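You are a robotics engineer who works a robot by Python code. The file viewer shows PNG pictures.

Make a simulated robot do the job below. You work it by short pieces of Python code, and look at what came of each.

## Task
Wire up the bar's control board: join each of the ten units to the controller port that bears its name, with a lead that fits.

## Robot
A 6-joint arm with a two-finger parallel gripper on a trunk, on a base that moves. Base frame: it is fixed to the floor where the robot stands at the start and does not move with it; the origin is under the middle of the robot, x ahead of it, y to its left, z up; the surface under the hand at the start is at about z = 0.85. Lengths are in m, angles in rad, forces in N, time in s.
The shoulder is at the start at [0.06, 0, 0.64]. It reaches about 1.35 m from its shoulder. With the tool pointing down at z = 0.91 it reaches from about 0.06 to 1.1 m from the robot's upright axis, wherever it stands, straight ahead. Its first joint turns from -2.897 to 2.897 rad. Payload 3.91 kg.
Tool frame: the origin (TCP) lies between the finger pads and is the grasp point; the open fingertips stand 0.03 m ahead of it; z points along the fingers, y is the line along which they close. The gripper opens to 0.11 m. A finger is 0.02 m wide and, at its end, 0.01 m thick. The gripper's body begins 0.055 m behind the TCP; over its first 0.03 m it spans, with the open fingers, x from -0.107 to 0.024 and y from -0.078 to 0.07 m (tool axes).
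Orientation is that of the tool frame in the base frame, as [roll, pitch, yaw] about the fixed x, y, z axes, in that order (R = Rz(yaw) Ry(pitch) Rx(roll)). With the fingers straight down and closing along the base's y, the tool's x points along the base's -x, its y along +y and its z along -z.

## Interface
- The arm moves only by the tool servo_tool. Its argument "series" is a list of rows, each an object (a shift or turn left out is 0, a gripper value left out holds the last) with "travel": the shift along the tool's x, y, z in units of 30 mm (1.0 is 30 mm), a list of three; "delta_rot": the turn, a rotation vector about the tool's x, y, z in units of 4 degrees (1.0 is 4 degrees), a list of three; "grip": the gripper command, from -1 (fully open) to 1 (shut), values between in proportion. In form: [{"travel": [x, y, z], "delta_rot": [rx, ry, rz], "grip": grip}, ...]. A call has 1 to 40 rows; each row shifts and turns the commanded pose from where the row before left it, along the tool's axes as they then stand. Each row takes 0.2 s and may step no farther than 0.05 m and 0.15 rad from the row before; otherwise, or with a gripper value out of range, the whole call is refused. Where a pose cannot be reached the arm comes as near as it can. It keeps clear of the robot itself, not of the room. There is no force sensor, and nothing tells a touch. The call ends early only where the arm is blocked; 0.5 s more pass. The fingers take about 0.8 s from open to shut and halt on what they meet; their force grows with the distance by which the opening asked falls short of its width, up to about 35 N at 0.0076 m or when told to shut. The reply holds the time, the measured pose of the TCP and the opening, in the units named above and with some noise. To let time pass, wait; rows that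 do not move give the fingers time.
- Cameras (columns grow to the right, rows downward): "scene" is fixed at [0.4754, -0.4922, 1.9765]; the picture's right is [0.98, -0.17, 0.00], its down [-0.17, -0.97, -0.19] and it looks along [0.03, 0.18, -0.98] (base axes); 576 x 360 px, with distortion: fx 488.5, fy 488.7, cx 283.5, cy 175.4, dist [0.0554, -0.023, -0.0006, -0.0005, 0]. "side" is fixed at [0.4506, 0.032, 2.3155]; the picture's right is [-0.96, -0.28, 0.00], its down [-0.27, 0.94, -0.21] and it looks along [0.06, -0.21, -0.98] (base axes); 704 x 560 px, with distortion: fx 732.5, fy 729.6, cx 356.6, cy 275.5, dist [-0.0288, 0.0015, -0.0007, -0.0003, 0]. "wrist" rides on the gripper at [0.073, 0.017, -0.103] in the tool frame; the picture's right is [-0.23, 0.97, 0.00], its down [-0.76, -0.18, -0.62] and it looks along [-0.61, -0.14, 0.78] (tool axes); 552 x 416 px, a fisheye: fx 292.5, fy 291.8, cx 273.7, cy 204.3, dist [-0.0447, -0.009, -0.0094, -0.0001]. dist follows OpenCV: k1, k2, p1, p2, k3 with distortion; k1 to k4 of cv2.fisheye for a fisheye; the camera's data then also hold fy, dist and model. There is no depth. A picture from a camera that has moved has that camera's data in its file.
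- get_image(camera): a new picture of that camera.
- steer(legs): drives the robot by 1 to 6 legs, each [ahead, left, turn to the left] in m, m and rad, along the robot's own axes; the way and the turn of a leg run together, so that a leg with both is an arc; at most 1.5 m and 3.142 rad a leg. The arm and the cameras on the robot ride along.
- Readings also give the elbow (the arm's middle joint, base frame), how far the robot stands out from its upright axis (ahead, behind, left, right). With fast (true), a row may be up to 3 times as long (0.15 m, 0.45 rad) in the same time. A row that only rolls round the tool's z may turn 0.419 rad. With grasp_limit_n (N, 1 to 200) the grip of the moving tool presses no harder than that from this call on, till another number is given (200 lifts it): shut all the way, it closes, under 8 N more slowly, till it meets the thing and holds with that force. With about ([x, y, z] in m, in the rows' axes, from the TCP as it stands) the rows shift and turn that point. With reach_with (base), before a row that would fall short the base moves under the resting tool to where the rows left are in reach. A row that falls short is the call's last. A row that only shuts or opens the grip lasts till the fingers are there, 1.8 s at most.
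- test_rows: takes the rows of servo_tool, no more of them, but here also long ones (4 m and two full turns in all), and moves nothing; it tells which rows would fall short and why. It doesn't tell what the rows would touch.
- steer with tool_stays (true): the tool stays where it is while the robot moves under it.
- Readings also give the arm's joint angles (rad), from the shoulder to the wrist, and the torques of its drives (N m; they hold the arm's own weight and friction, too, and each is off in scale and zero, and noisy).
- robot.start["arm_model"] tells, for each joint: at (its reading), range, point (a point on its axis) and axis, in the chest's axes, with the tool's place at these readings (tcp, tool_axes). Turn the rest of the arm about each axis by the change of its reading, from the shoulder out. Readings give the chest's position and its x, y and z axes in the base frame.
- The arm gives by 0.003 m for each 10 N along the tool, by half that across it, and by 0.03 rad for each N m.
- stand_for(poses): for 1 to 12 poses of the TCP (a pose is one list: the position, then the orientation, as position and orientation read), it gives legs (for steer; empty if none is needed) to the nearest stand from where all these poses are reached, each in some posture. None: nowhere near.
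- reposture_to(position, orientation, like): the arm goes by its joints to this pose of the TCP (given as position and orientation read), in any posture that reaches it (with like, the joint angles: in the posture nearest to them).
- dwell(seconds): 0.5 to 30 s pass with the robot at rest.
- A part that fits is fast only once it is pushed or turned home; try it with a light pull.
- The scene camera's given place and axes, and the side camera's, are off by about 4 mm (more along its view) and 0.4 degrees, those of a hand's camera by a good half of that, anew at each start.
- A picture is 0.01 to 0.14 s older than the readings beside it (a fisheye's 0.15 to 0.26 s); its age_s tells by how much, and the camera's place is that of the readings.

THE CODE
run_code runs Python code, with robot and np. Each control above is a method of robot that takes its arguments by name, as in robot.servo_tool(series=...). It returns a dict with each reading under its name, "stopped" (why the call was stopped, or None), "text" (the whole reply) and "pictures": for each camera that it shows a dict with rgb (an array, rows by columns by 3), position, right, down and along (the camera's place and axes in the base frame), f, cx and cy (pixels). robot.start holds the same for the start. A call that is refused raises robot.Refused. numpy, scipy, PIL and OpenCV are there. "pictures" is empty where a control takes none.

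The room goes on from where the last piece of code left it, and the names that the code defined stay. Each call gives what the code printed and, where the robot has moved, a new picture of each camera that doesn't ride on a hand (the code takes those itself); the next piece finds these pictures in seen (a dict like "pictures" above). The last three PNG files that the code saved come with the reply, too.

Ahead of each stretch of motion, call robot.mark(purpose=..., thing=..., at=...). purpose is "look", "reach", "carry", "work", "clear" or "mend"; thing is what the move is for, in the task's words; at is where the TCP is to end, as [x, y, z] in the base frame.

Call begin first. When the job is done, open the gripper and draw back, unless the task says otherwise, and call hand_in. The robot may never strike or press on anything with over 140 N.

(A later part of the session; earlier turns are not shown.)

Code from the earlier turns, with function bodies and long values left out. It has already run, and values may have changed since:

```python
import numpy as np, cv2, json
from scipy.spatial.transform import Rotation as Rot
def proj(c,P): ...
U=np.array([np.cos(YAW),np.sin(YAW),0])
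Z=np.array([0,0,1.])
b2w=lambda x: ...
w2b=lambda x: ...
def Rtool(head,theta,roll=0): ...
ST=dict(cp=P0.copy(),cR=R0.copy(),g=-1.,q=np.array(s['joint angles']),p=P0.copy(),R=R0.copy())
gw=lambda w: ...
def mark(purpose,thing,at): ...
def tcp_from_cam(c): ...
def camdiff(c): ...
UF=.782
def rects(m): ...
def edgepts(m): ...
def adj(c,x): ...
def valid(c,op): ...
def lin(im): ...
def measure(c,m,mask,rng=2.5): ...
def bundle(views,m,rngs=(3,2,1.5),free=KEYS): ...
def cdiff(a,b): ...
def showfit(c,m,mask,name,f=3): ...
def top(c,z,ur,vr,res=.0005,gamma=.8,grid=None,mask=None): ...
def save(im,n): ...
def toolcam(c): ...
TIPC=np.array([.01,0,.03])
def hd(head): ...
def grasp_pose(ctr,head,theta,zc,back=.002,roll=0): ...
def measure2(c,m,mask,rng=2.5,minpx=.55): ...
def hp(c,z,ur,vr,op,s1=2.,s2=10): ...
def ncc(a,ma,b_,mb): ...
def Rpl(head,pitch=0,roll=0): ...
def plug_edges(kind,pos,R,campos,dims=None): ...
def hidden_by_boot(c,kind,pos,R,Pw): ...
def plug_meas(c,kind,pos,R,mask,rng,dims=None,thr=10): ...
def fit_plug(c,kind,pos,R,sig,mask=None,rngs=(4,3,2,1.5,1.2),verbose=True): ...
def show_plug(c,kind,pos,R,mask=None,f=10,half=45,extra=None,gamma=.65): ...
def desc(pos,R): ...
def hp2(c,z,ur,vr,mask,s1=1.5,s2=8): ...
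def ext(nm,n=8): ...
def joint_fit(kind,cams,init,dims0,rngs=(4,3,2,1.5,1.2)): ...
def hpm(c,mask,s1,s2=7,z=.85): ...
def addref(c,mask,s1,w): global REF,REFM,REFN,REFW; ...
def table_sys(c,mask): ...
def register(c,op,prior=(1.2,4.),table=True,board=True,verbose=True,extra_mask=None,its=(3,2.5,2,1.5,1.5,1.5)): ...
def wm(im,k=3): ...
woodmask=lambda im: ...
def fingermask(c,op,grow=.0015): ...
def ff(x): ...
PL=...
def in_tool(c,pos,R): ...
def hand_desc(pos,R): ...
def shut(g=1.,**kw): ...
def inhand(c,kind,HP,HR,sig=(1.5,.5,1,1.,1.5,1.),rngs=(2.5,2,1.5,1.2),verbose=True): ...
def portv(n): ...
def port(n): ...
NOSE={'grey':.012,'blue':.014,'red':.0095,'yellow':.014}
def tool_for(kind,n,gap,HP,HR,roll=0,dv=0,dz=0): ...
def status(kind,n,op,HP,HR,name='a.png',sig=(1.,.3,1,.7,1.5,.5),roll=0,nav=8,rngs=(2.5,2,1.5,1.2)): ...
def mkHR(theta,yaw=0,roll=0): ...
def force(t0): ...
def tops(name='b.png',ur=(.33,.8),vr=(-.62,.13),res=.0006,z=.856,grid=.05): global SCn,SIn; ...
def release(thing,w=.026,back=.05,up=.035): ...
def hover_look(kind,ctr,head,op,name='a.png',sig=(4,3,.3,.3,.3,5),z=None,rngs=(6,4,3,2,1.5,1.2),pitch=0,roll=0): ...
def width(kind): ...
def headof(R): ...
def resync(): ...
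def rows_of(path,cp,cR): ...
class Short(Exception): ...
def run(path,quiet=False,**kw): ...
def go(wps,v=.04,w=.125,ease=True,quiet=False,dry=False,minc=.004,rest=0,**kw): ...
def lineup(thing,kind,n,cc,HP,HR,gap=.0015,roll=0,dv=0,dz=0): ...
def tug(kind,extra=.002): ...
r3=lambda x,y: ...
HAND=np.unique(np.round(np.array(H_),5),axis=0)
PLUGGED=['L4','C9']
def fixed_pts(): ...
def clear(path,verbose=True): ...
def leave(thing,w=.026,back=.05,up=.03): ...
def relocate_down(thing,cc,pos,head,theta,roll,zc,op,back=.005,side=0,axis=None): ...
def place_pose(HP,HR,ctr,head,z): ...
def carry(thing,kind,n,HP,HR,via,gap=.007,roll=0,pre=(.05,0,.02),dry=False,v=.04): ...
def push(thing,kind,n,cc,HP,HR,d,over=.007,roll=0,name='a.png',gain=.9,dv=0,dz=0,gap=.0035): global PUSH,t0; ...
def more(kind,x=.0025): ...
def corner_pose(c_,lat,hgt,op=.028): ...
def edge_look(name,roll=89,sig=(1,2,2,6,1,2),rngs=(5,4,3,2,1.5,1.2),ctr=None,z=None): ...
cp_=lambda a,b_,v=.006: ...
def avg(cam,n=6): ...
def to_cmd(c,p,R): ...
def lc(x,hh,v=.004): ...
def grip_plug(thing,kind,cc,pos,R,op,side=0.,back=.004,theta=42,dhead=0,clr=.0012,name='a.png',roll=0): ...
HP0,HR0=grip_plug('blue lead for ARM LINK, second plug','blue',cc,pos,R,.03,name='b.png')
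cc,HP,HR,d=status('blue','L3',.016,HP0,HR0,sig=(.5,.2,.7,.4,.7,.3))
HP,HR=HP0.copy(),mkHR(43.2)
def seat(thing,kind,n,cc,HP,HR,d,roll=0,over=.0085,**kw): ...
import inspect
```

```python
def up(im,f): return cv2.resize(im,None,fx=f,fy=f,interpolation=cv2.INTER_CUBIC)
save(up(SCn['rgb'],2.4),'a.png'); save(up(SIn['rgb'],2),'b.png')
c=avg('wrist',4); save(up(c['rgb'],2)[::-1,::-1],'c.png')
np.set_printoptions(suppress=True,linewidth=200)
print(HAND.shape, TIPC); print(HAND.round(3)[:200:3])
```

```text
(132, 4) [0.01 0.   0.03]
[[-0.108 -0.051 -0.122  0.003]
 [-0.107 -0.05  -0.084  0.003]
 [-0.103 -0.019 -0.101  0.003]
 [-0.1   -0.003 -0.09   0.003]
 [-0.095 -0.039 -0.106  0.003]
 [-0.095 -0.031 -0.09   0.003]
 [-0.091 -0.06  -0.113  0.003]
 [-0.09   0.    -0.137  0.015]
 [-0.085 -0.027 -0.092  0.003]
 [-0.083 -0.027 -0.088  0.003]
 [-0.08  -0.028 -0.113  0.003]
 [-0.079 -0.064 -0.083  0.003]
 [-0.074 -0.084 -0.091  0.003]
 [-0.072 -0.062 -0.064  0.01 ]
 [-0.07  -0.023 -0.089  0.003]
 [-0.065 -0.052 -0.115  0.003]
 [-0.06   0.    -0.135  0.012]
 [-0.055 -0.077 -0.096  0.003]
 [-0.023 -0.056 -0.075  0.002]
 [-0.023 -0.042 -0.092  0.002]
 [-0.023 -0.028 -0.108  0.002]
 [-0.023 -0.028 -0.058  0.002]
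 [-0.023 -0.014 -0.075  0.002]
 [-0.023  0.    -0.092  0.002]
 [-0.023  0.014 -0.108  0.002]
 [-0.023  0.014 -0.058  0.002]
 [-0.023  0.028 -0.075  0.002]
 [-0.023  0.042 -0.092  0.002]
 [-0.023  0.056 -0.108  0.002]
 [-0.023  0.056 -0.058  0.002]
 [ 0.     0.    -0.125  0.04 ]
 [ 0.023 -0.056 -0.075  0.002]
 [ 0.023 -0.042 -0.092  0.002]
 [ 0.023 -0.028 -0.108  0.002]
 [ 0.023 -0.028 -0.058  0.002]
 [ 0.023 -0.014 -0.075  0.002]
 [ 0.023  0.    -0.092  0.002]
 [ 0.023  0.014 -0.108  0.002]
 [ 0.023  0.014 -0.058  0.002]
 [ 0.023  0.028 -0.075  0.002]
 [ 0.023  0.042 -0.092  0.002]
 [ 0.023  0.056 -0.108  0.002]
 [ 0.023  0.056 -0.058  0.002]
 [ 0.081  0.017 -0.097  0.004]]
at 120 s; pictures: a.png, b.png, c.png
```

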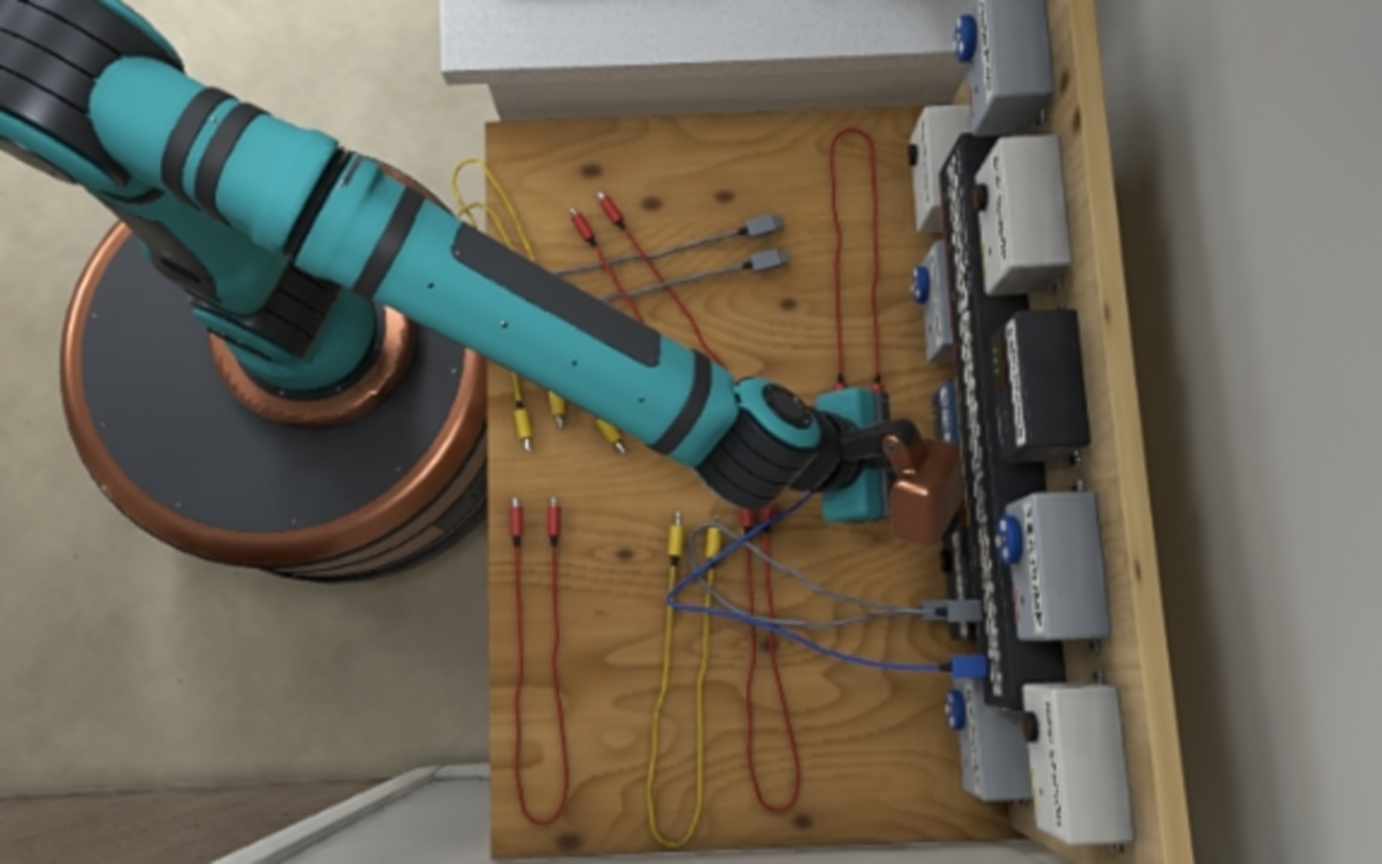

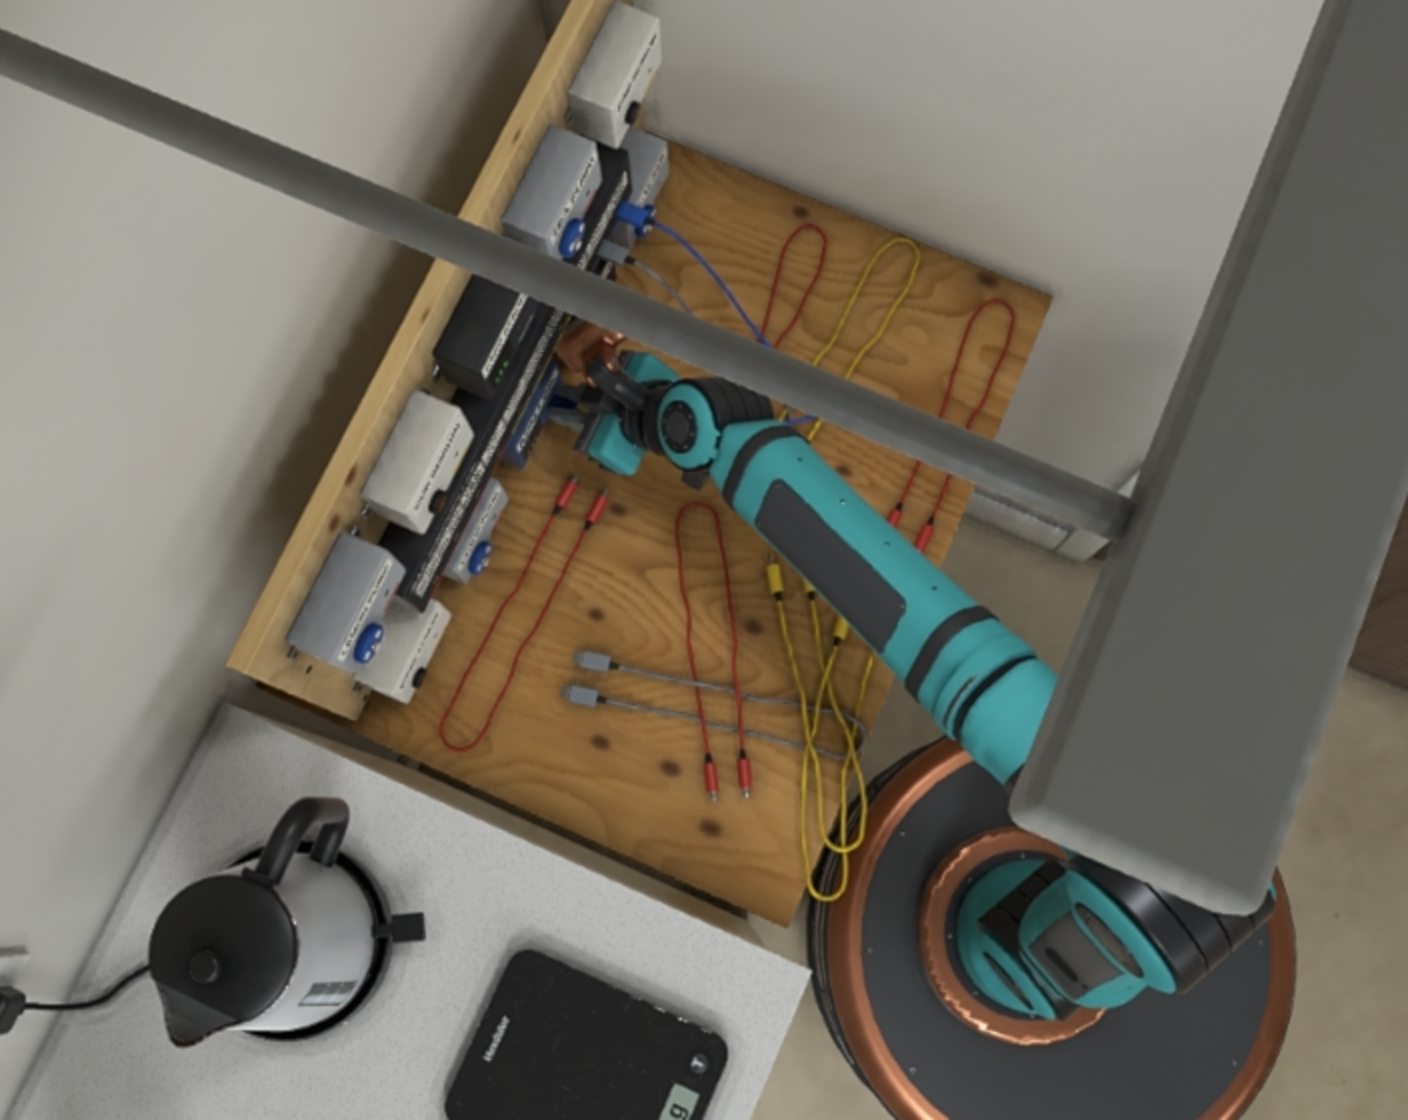

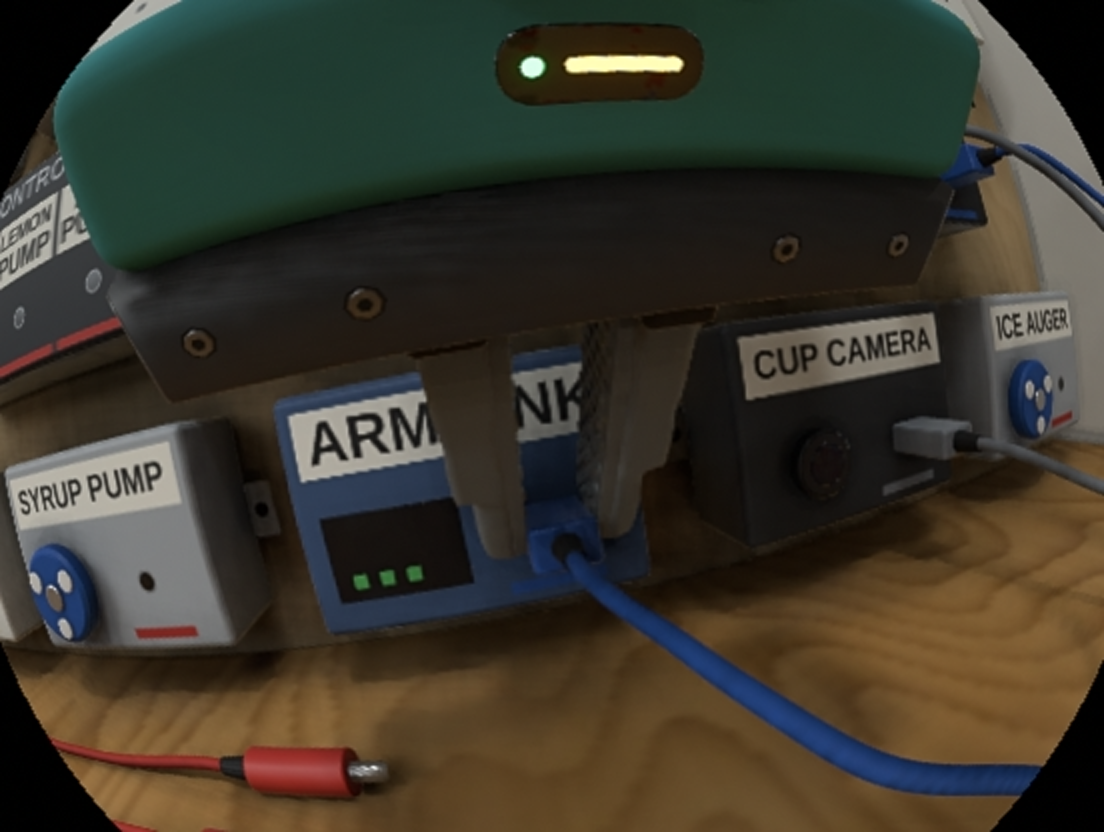

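```python
import time
def skew(v):
    S=np.zeros(v.shape[:-1]+(3,3)); S[...,0,1]=-v[...,2];S[...,0,2]=v[...,1];S[...,1,0]=v[...,2];S[...,1,2]=-v[...,0];S[...,2,0]=-v[...,1];S[...,2,1]=v[...,0]; return S
class Rod:
    "board frame. segment 0: first plug (from its body middle to boot end), last: second plug"
    def __init__(s,pts,Lg=.08,Wp=.3,mu=.4,gj=.8,n=28,rp=.006):
        pts=np.array(pts,float)   # first plug middle, ..., second plug middle (u,v)
        from scipy.interpolate import CubicSpline
        d=np.r_[0,np.cumsum(np.linalg.norm(np.diff(pts,axis=0),axis=1))]; cs=CubicSpline(d,pts,bc_type='natural'); t=np.linspace(0,d[-1],2000); Q=cs(t)
        a=np.r_[0,np.cumsum(np.linalg.norm(np.diff(Q,axis=0),axis=1))]; L=a[-1]
        ss=np.r_[0,np.linspace(.024,L-.024,n+1),L]; X=np.stack([np.interp(ss,a,Q[:,k]) for k in range(2)],1)
        s.r=np.r_[rp,rp*.8,[.002]*(n-1),rp*.8,rp]; X=np.c_[X,.85+np.r_[rp,rp,[.002]*(n-1),rp,rp]]
        e=np.diff(X,axis=0); s.l=np.linalg.norm(e,axis=1); h=np.arctan2(e[:,1],e[:,0]); s.R=Rot.from_euler('z',h[:,None]).as_matrix()
        s.rest=s.R[:-1].transpose(0,2,1)@s.R[1:]; s.x0=X[0].copy(); s.L=L
        s.l[-1]=.034; s.k=Lg**3/s.l[1]*np.array([gj,1,1]); s.mu=mu
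        s.w=np.r_[0,[s.l[1]]*(n+1),0.]; s.w[-1]+=Wp*.65; s.w[-2]+=Wp*.35; s.r[-2]=rp; s.N=s.w.copy(); s.n=n+2; s.T=np.tril(np.ones((n+3,n+2)),-1)
        s.fix2=None; s.X=s.nodes()
    def nodes(s,R=None):
        R=s.R if R is None else R
        return s.x0+np.vstack([np.zeros(3),np.cumsum(R[:,:,0]*s.l[:,None],0)])
    def copy(s):
        import copy; return copy.deepcopy(s)
    def flip(s):
        "make the other plug the held one"
        X=s.nodes(); F=np.diag([-1.,-1,1]); s.R=(s.R@F)[::-1].copy(); s.rest=(F@s.rest.transpose(0,2,1)@F)[::-1].copy()
        s.x0=X[-2]-s.R[0][:,0]*.024; s.fix2=(X[1]+s.R[-1][:,0]*.034,s.R[-1].copy()); s.X=s.nodes(); s.N=s.N[::-1].copy()
    def step(s,p,Rp,its=14):
        "p: middle of the held plug, Rp: its frame (x to the nose)"
        s.x0=np.array(p,float); Xo=s.X.copy(); Ro=s.R.copy(); s.R[0]=Rp@s.off; n=s.n; kc=400.; idx=np.arange(n-1)
        seg=np.minimum(np.arange(n+1),n-1); first=True
        for it in range(its):
            X=s.nodes(); E=-skew(s.R[:,:,0]*s.l[:,None]); J=(s.T[:,None,:,None]*E.transpose(1,0,2)[None]).reshape(n+1,3,3*n)
            H=np.zeros((n,3,n,3)); g=np.zeros((n,3))
            r=Rot.from_matrix(s.rest.transpose(0,2,1)@s.R[:-1].transpose(0,2,1)@s.R[1:]).as_rotvec(); Rn=s.R[1:]
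            K=(Rn*s.k)@Rn.transpose(0,2,1); m=np.einsum('ijk,ik->ij',Rn,r*s.k)
            H[idx,:,idx,:]+=K; H[idx+1,:,idx+1,:]+=K; H[idx,:,idx+1,:]-=K; H[idx+1,:,idx,:]-=K; g[1:]+=m; g[:-1]-=m
            H=H.reshape(3*n,3*n); g=g.ravel(); F=np.zeros((n+1,3)); D=np.zeros((n+1,3)); F[:,2]+=s.w
            on=(X[:,0]>.355)|(X[:,2]>.86); pen=np.where(on&(X[:,2]>.82),.85+s.r-X[:,2],-1); ct=pen>0; N=kc*pen*ct; F[:,2]-=N; D[:,2]+=kc*(pen>-.0002)
            lim=np.where(X[:,2]>.868,UF,.83); pb=X[:,0]+s.r-lim; F[:,0]+=kc*pb*(pb>0); D[:,0]+=kc*(pb>0)
            pw=-.605-X[:,1]+s.r; F[:,1]-=kc*pw*(pw>0); D[:,1]+=kc*(pw>0)
            pc=np.where(X[:,2]<.905,X[:,1]-.12,-1); F[:,1]+=kc*pc*(pc>0); D[:,1]+=kc*(pc>0)
            F+=(X-Xo)*.3; D+=.3
            if s.fix2 is not None:
                F[-1]+=3000*(X[-1]-s.fix2[0]); D[-1]+=3000; H[-3:,-3:]+=np.eye(3)*5; g[-3:]+=5*Rot.from_matrix(s.R[-1]@s.fix2[1].T).as_rotvec()
            Jf=J.reshape(-1,3*n); g=g+Jf.T@F.ravel(); H=H+Jf.T@(Jf*D.ravel()[:,None])
            s.N=.6*s.N+.4*np.minimum(N,3*s.w+.05)
            dr=Rot.from_matrix(s.R@Ro.transpose(0,2,1)).as_rotvec()[seg]; sl=(X-Xo)[:,:2]+s.r[:,None]*np.c_[-dr[:,1],dr[:,0]]
            cf=s.mu*s.N/np.sqrt((sl**2).sum(1)+(6e-5)**2)
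            if it==0: cf=s.mu*s.N/3e-4
            Js=J[:,:2].copy(); a=np.arange(n+1); Js[a,0,3*seg+1]-=s.r; Js[a,1,3*seg]+=s.r; Js=Js.reshape(-1,3*n); c2=np.repeat(cf,2)
            g=g+Js.T@(c2*sl.ravel()); H=H+Js.T@(Js*c2[:,None])+np.eye(3*n)*s.k[1]*.03
            d=-np.linalg.solve(H[3:,3:],g[3:]).reshape(-1,3); mx=np.abs(d).max(); d*=min(1,.15/mx)
            s.R[1:]=Rot.from_rotvec(d).as_matrix()@s.R[1:]
            if mx<3e-4 and it>3: break
        s.X=s.nodes()
    def grab(s):
        t=-s.R[0][:,0]; h=np.degrees(np.arctan2(t[1],t[0])); Rp=Rot.from_euler('z',h,degrees=True).as_matrix(); s.off=Rp.T@s.R[0]; s.pose=(s.x0.copy(),h,0.); return h
    def move(s,wps,ds=.006):
        "wps: (u,v,z,head[,roll])"
        for w_ in wps:
            p0,h0,r0=s.pose; p1=np.array(w_[:3],float); h1=w_[3]; r1=w_[4] if len(w_)>4 else 0.
            k=int(max(np.linalg.norm(p1-p0)/ds,abs(h1-h0)/3,abs(r1-r0)/4,2))
            for t in np.arange(1,k+1)/k: s.step(p0+(p1-p0)*t,Rot.from_euler('ZX',[h0+(h1-h0)*t,r0+(r1-r0)*t],degrees=True).as_matrix())
            s.pose=(p1,h1,r1)
        for _ in range(6): s.step(p1,Rot.from_euler('ZX',[h1,r1],degrees=True).as_matrix())
    def other(s):
        t=s.R[-1][:,0]; p=s.X[-2]+t*.024; return np.r_[p.round(3),round(np.degrees(np.arctan2(t[1],t[0]))),round(np.degrees(np.arcsin(t[2])))]
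def into(n,roll=0): p=port(n); return [(p[0]-.085,p[1],p[2]+.02,0,roll),(p[0]-.045,p[1],p[2],0,roll),(p[0]-.014,p[1],p[2],0,roll)]
LA=[(.699,-.191),(.7,-.16),(.701,-.1),(.705,-.03),(.705,.03),(.706,.065),(.713,.083),(.725,.089),(.738,.084),(.746,.065),(.745,.02),(.739,-.08),(.737,-.13),(.735,-.165),(.734,-.191)]
t1=time.time(); r=Rod(LA); print(r.L,r.grab()); r.move([(.69,-.191,.90,-85)]+into('L2')); print(r.other(),time.time()-t1)
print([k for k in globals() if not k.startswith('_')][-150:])
```

```text
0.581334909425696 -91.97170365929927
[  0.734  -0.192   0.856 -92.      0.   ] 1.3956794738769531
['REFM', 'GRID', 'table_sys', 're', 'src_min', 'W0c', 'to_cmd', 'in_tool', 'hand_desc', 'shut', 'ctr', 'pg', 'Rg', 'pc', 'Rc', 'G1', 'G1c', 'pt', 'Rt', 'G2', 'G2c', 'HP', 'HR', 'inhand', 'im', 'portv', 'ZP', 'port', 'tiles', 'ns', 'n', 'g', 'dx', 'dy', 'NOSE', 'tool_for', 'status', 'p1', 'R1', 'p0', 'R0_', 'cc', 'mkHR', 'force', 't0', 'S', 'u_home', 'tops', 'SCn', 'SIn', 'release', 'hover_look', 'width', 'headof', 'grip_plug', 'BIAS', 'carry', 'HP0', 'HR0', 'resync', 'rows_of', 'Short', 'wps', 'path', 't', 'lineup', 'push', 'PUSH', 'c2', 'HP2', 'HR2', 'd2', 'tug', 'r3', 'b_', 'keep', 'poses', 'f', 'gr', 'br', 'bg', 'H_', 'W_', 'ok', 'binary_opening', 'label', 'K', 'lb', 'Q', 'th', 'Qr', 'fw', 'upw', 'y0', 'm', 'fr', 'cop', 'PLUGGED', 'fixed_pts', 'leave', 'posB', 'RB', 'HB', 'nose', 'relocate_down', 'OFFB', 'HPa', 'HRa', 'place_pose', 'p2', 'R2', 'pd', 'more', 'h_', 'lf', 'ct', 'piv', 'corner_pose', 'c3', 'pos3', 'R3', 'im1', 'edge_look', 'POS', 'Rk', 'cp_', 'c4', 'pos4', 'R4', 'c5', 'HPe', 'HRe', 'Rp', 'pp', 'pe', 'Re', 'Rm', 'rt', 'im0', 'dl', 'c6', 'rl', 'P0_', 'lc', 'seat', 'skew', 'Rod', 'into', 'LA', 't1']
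at 120 s; pictures: none, as the robot has not moved
```

```python
def Ushape(p1,p2,head,leg=.26,rad=.019):
    d=-np.array([np.cos(np.radians(head)),np.sin(np.radians(head))]); p1,p2=np.array(p1),np.array(p2); m=(p1+p2)/2; nn=(p1-p2); nn-=d*(nn@d); nn/=np.linalg.norm(nn); c_=m+d*leg
    A=[p1+(c_+nn*rad-p1)*t for t in np.linspace(0,1,7)]; Bq=[c_+rad*(nn*np.cos(a)+d*np.sin(a)) for a in np.radians([45,90,135])]; C=[c_-nn*rad+(p2-c_+nn*rad)*t for t in np.linspace(0,1,7)]
    return np.array(A+Bq+C)
def draw(c,rods,f=3,box=None,cols=((255,255,255),(0,255,0),(255,0,255),(0,255,255),(255,128,0))):
    im=np.ascontiguousarray(up(c['rgb'],f))
    for r,col in zip(rods,cols):
        px=(proj(c,b2w(r.X))+.5)*f-.5
        for q in px: cv2.circle(im,(int(q[0]),int(q[1])),2,col,-1)
    return im if box is None else im[box[1]*f:box[3]*f,box[0]*f:box[2]*f]
res=[]
for Lg in(.06,.09,.13,.2):
    r=Rod(Ushape((.62,-.38),(.62,-.42),0),Lg=Lg); r.grab(); r.move([(.62,-.38,.9,0)]+into('L3')); r.flip(); h=r.grab(); p=r.x0
    r.move([(p[0],p[1],.92,h)]+into('C10')); res.append(r); print(Lg,r.X[[4,8,12,15,18,22,26]].round(3).tolist())
save(draw(SCn,res,5,(250,170,430,310)),'a.png')
save(draw(c,res,2)[::-1,::-1],'b.png')
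```

```text
0.06 [[0.703, -0.435, 0.957], [0.66, -0.413, 0.899], [0.599, -0.393, 0.86], [0.548, -0.379, 0.852], [0.567, -0.33, 0.852], [0.622, -0.278, 0.852], [0.692, -0.262, 0.872]]
0.09 [[0.695, -0.437, 0.967], [0.643, -0.422, 0.914], [0.583, -0.412, 0.869], [0.536, -0.398, 0.852], [0.567, -0.357, 0.852], [0.628, -0.312, 0.856], [0.69, -0.276, 0.88]]
0.13 [[0.691, -0.438, 0.974], [0.633, -0.423, 0.927], [0.575, -0.416, 0.879], [0.533, -0.402, 0.852], [0.565, -0.362, 0.861], [0.625, -0.318, 0.876], [0.689, -0.279, 0.889]]
0.2 [[0.689, -0.437, 0.981], [0.625, -0.418, 0.945], [0.561, -0.405, 0.906], [0.518, -0.387, 0.884], [0.555, -0.351, 0.891], [0.621, -0.314, 0.896], [0.688, -0.279, 0.896]]
at 120 s; pictures: a.png, b.png
```

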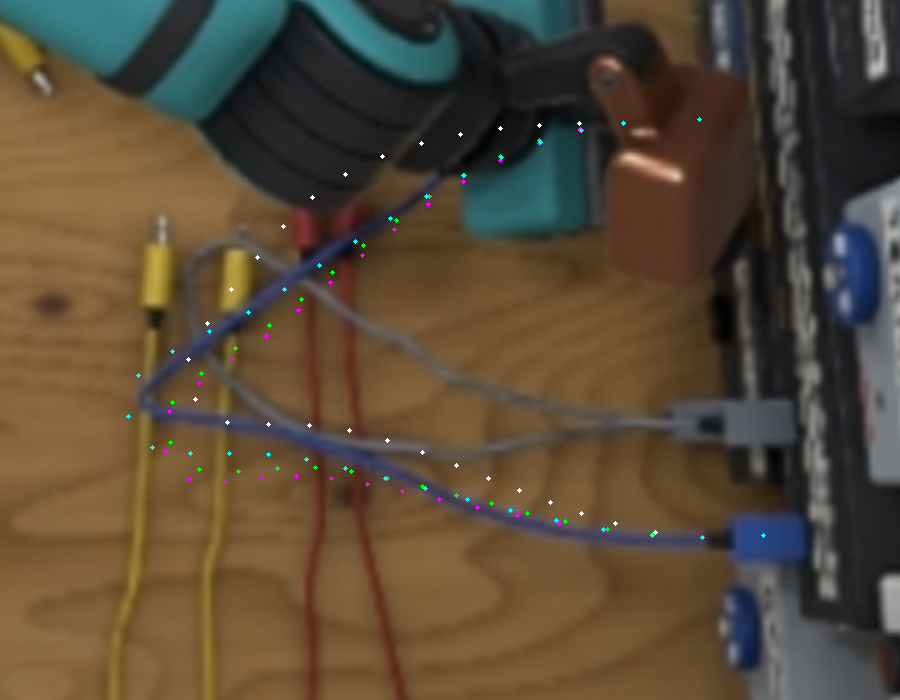

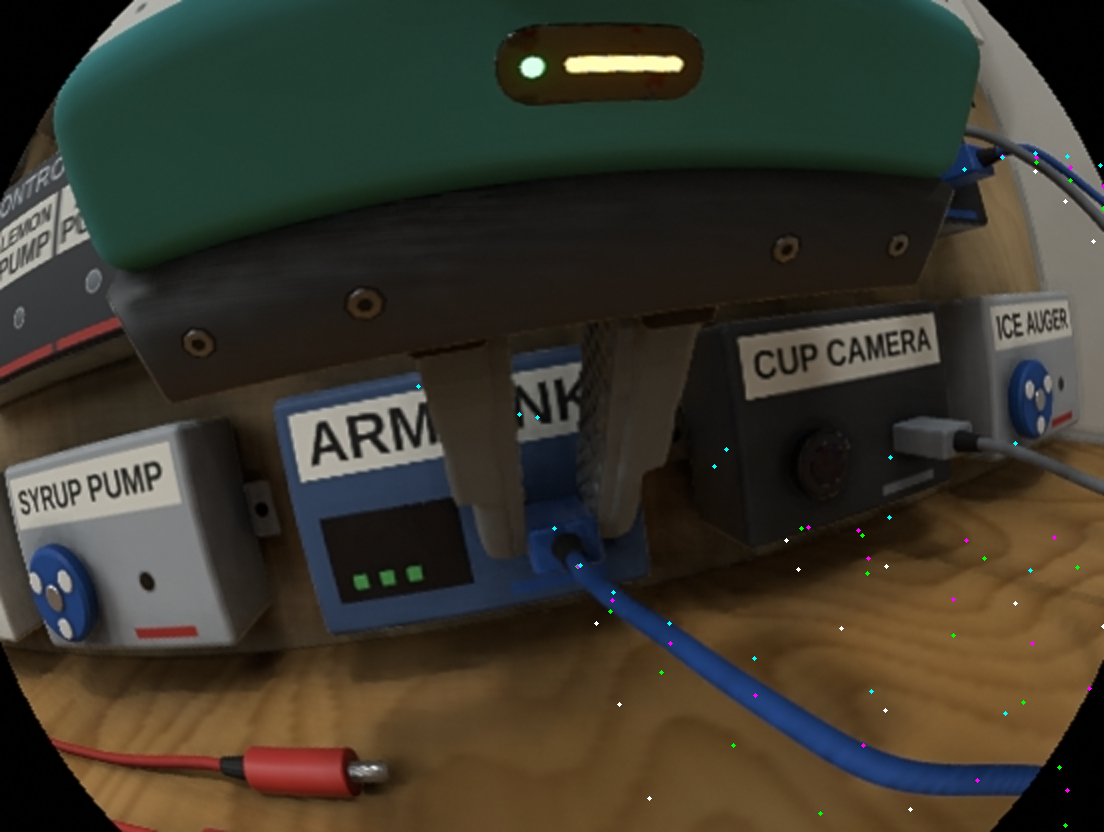

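```python
print(HP0,hand_desc(HP0,HR0))
ALL=['L%d'%k for k in range(1,6)]+['C%d'%k for k in range(1,11)]+['U%d'%k for k in range(1,6)]
def nb(n,roll,kind='red',HP=HP0,HR=HR0):
    p,R=tool_for(kind,n,-NOSE[kind],HP,HR,roll); Q=w2b(p+HAND[:,:3]@R.T); r=HAND[:,3]; out={}
    for m in ALL:
        if m==n: continue
        F=np.array([(*(port(m)-[x,0,0]),.007 if x<.03 else .004) for x in(.006,.014,.022,.029,.035)])
        d=(np.linalg.norm(Q[:,None]-F[None,:,:3],axis=2)-r[:,None]-F[None,:,3]).min()
        if d<.012: out[m]=int(round(d*1e3))
    return out,int((Q[:,1]-r+.605).min()*1e3),int((UF-Q[:,0]-r).min()*1e3)
for n in ['L1','L2','L5','C1','C2','C3','C4','C5','C6','C7','C8','U5']:
    print(n,' | '.join('%d:%s%s'%(ro,nb(n,ro)[0],' wall %d'%nb(n,ro)[1] if nb(n,ro)[1]<30 else '') for ro in(-35,-25,-15,0,15,25)))
ENS=[dict(Lg=.085,Wp=.2,mu=.3),dict(Lg=.085,Wp=.5,mu=.6),dict(Lg=.115,Wp=.2,mu=.6),dict(Lg=.115,Wp=.5,mu=.3),dict(Lg=.12,Wp=.15,mu=.25)]
def trial(L,wps,ens=ENS,show=True):
    out=[]
    for e in ens:
        r=Rod(L,**e); r.grab(); r.move(wps); out.append(r)
    if show: print(' ; '.join('%.3f %.3f z%.3f h%d'%tuple(r.other()[:4]) for r in out),' tip',out[2].X[15].round(2))
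    return out
t1=time.time()
_=trial(LA,[(.68,-.191,.92,-80),(.60,-.17,1.05,-30)]+into('C1'))
_=trial(LA,[(.66,-.191,.90,-80),(.48,-.17,.95,-40),(.55,-.14,.95,0)]+into('L2'))
print(time.time()-t1)
```

```text
[0.0045 0.0003 0.0309] in hand: ctr [ 4.46  0.28 30.91]  theta 42.88 yaw 0.03
L1 -35:{} | -25:{} | -15:{} | 0:{} | 15:{'C1': 11, 'C2': -9} | 25:{'C2': 2, 'C3': -1}
L2 -35:{'C2': 9} | -25:{} | -15:{} | 0:{} | 15:{'C4': 11, 'C5': -12} | 25:{'C5': 0, 'C6': -1}
L5 -35:{} | -25:{} | -15:{} wall 26 | 0:{} wall -14 | 15:{} wall -49 | 25:{} wall -68
C1 -35:{'U1': 2} | -25:{'U1': -1} | -15:{'U1': 10} | 0:{} | 15:{'U2': 0} | 25:{'U2': -3}
C2 -35:{'U1': -3} | -25:{} | -15:{'U2': 4} | 0:{'U2': -2} | 15:{'U2': -2} | 25:{'U2': 12}
C3 -35:{'U2': 7} | -25:{'U2': -4} | -15:{'U2': 8} | 0:{'U2': 6} | 15:{'U3': 7} | 25:{'U3': 5}
C4 -35:{'U2': 1} | -25:{'U2': 0} | -15:{'U2': 12} | 0:{'U3': 11} | 15:{'U3': 2} | 25:{'U3': -2}
C5 -35:{'U2': -1} | -25:{} | -15:{'U3': 2} | 0:{'U3': 1} | 15:{'U3': -2} | 25:{}
C6 -35:{'U3': 4} | -25:{'U3': -4} | -15:{'U3': 8} | 0:{'U3': 8} | 15:{'U4': 5} | 25:{'U4': 3}
C7 -35:{'U3': 1} | -25:{'U3': -2} | -15:{} | 0:{'U4': 8} | 15:{'U4': 3} | 25:{'U4': 0}
C8 -35:{'U3': -1} | -25:{} | -15:{'U4': -1} | 0:{'U4': 3} | 15:{'U4': 0} | 25:{}
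U5 -35:{} | -25:{} | -15:{} wall 26 | 0:{} wall -14 | 15:{} wall -49 | 25:{} wall -68
0.750 -0.188 z0.856 h-46 ; 0.734 -0.191 z0.855 h-84 ; 0.747 -0.182 z0.856 h-47 ; 0.741 -0.183 z0.855 h-50 ; 0.721 -0.182 z0.856 h-64  tip [ 0.53 -0.01  0.86]
0.748 -0.185 z0.856 h-46 ; 0.735 -0.191 z0.855 h-81 ; 0.745 -0.181 z0.856 h-45 ; 0.733 -0.185 z0.855 h-53 ; 0.754 -0.176 z0.856 h-32  tip [0.55 0.02 0.85]
17.794313192367554
at 120 s; pictures: none, as the robot has not moved
```

```python
t1=time.time()
print('high'); _=trial(LA,[(.68,-.191,.92,-80),(.55,-.10,1.25,-20)]+into('C1'))
print('far'); _=trial(LA,[(.67,-.185,.91,-80),(.44,-.08,1.10,-10)]+into('C1'))
print('turn left'); _=trial(LA,[(.67,-.185,.90,-70),(.52,-.10,.95,30)]+into('C1'))
print('inner first'); _=trial(LA[::-1],[(.73,-.191,.90,-80),(.64,-.12,1.0,-20)]+into('C1'))
print('inner first L2'); _=trial(LA[::-1],[(.73,-.191,.89,-80),(.66,-.15,.93,-20)]+into('L2'))
print(time.time()-t1)
```

```text
high
0.729 -0.185 z0.856 h-57 ; 0.731 -0.200 z0.855 h-35 ; 0.692 -0.170 z0.856 h-75 ; 0.708 -0.174 z0.855 h-67 ; 0.759 -0.150 z0.856 h-49  tip [0.56 0.06 0.85]
far
0.726 -0.178 z0.856 h-60 ; 0.732 -0.191 z0.855 h-43 ; 0.686 -0.171 z0.856 h-77 ; 0.689 -0.167 z0.855 h-79 ; 0.773 -0.133 z0.856 h-41  tip [0.56 0.06 0.85]
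turn left
0.744 -0.183 z0.856 h-52 ; 0.734 -0.191 z0.855 h-82 ; 0.741 -0.179 z0.856 h-54 ; 0.729 -0.176 z0.855 h-57 ; 0.746 -0.162 z0.856 h-54  tip [0.57 0.04 0.85]
inner first
0.703 -0.192 z0.856 h-77 ; 0.681 -0.191 z0.855 h-94 ; 0.687 -0.191 z0.856 h-82 ; 0.690 -0.190 z0.855 h-71 ; 0.705 -0.183 z0.856 h-53  tip [0.64 0.09 0.86]
inner first L2
0.701 -0.195 z0.856 h-81 ; 0.699 -0.192 z0.855 h-91 ; 0.704 -0.191 z0.856 h-77 ; 0.701 -0.190 z0.855 h-70 ; 0.724 -0.195 z0.856 h-42  tip [0.67 0.08 0.85]
68.338618516922
at 120 s; pictures: none, as the robot has not moved
```

```python
a=top(SIn,.854,(.30,.56),(-.26,.10),.0003,.7,grid=.02); save(a,'a.png')
W=up(SIn['rgb'][270:460,370:450],8); save(W,'b.png')
```

```text
at 120 s; pictures: a.png, b.png
```

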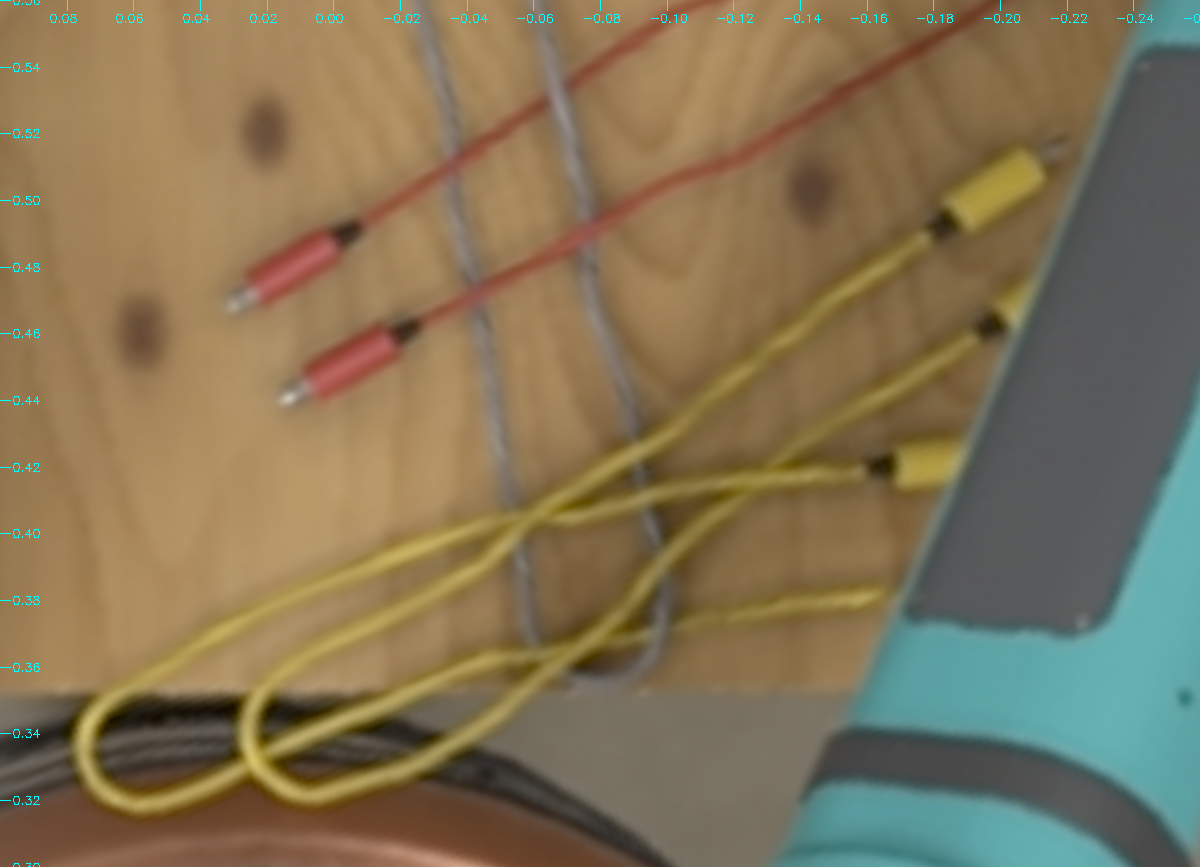

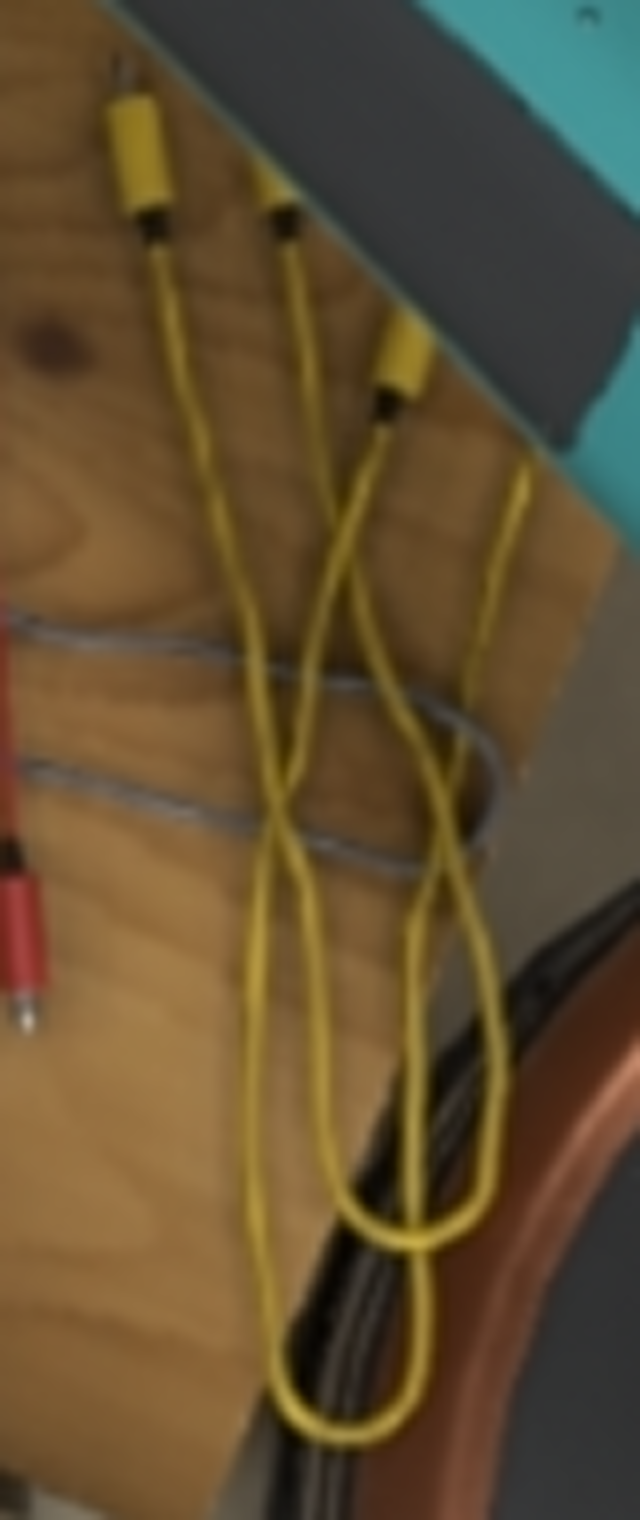

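```python
LF=[(.5045,-.198),(.492,-.182),(.465,-.142),(.43,-.102),(.405,-.06),(.385,-.04),(.367,0),(.355,.018),(.34,.027),(.327,.02),(.32,.005),(.327,-.02),(.345,-.048),(.372,-.083),(.405,-.11),(.435,-.15),(.462,-.197),(.474,-.215)]
t1=time.time()
print('F1->L1'); o1=trial(LF,[(.515,-.195,.90,-50),(.62,-.08,.97,-15)]+into('L1'),ENS[:4])
print('F1->C6'); o2=trial(LF,[(.515,-.20,.90,-50),(.62,-.24,1.0,-15)]+into('C6'),ENS[:4])
print(time.time()-t1)
def plan_view(rods,name='a.png',ur=(.30,.8),vr=(-.62,.13),res=.0006,c=None):
    im=np.ascontiguousarray(top(c or SIn,.856,ur,vr,res,.7,grid=.05)); cols=((255,255,255),(0,255,0),(255,0,255),(0,255,255),(255,128,0),(0,0,0),(0,0,255),(128,255,128))
    for r,col in zip(rods,cols):
        q=np.c_[(vr[1]-r.X[:,1])/res,(ur[1]-r.X[:,0])/res].astype(np.int32); cv2.polylines(im,[q],False,col,1); cv2.line(im,tuple(map(int,q[-1])),tuple(map(int,q[-2])),col,4)
    save(im,name)
plan_view(o1+o2)
```

```text
F1->L1
0.463 -0.224 z0.856 h-94 ; 0.475 -0.216 z0.855 h-57 ; 0.462 -0.225 z0.856 h-100 ; 0.475 -0.220 z0.855 h-99  tip [0.5  0.06 0.85]
F1->C6
0.440 -0.275 z0.856 h-131 ; 0.463 -0.226 z0.855 h-61 ; 0.445 -0.280 z0.856 h-136 ; 0.455 -0.283 z0.855 h-136  tip [ 0.66 -0.09  0.86]
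13.721508502960205
at 120 s; pictures: a.png
```

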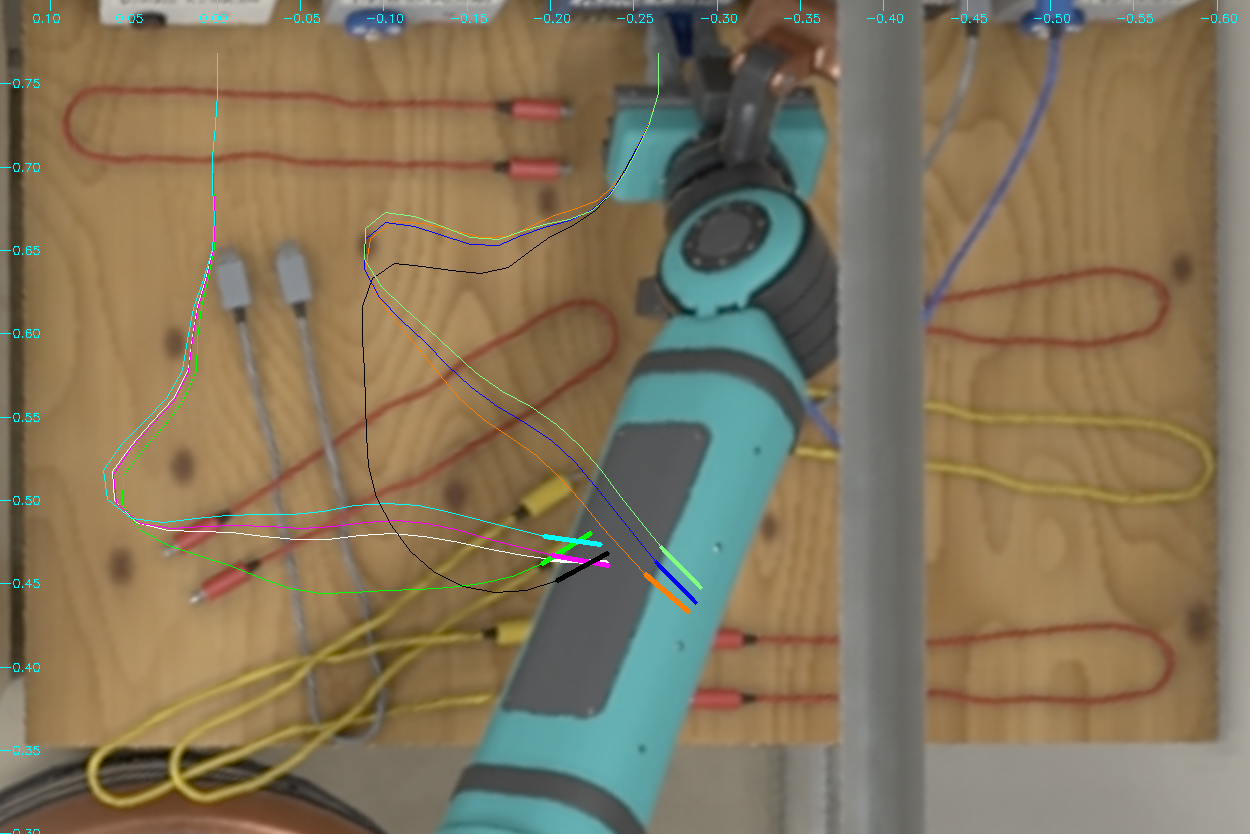

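```python
PLUGGED.append('L3')
th='red lead plug for the SYRUP PUMP port'; op=.021
p,R=grasp_pose((.699,-.191),-91,42,.851+.04,back=.004,roll=4)
pb=ST['cp']-U*.05+Z*.03; mark('clear','blue lead plug in the ARM LINK unit',pb); shut(gw(.026))
wp=[(ST['cp']-U*.018+Z*.008,None,None,.02),(pb,None,None),(b2w([.675,-.215,.965]),Rtool(-45,42),gw(op)),(p+Z*.012-U*.008,R,None),(p,R,None,.02)]
go(wp,dry=True,rest=2)
```

```text
opening 0.0256 t 120.4 None
rows 20 max dq 0.39 min|q6| 0.41 bad 0 q end [ 0.18  0.11  0.    1.86 -0.9   1.25  1.91]
clear wall 0.248 table 0.070 face 0.021 counter 0.087 plugs/knobs 0.037
every row is in reach
at 120 s; pictures: scene, side
```

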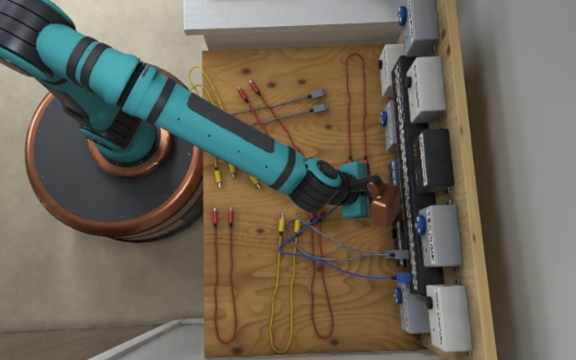

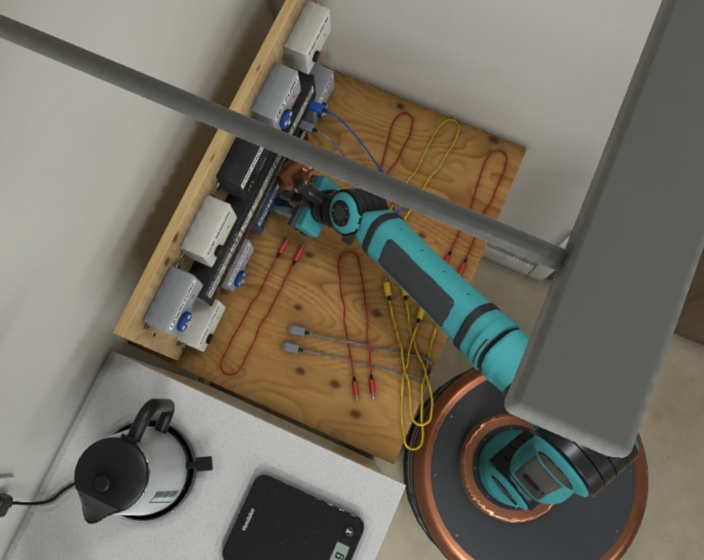

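```python
go(wp[:2],quiet=True,minc=-.003)
mark('reach',th,p-Z*.04); go(wp[2:],rest=2,w=.11)
cc,pos,R=hover_look('red',(.699,-.191),-91,op)
```

```text
rows 19 max dq 0.36 min|q6| 0.41 bad 0 q end [ 0.18  0.11  0.    1.86 -0.9   1.25  1.91]
clear wall 0.248 table 0.070 face 0.024 counter 0.087 plugs/knobs 0.037
t 125.9 tcp(b) [ 0.6986 -0.1704  0.9159] err mm [ 1.1  1.  -2.5] rot mrad [-6.4 -4.4 -6.6] open 0.0208
reg wood 12365 ncc 0.72  dp [-0.56  0.11 -0.16] dr [-4.  -1.1  1. ] sd [0.19 0.15 0.14 0.47 0.57 0.87]
cam-implied - cmd [ 0.72  1.62 -1.15] [-10.6  -5.4  -1.7] cam in measured tool [ 0.0727  0.0159 -0.1042]
plug fit n 46 med px 0.35 d [-1.42 -0.01  0.43 -0.   -0.27 -1.78] sd [0.57 0.09 0.26 0.3  0.26 0.3 ]
uvz [ 0.699  -0.1896  0.8566] head -92.8 pitch 0.3 roll -0.0
at 126 s; pictures: scene, side, a.png
```

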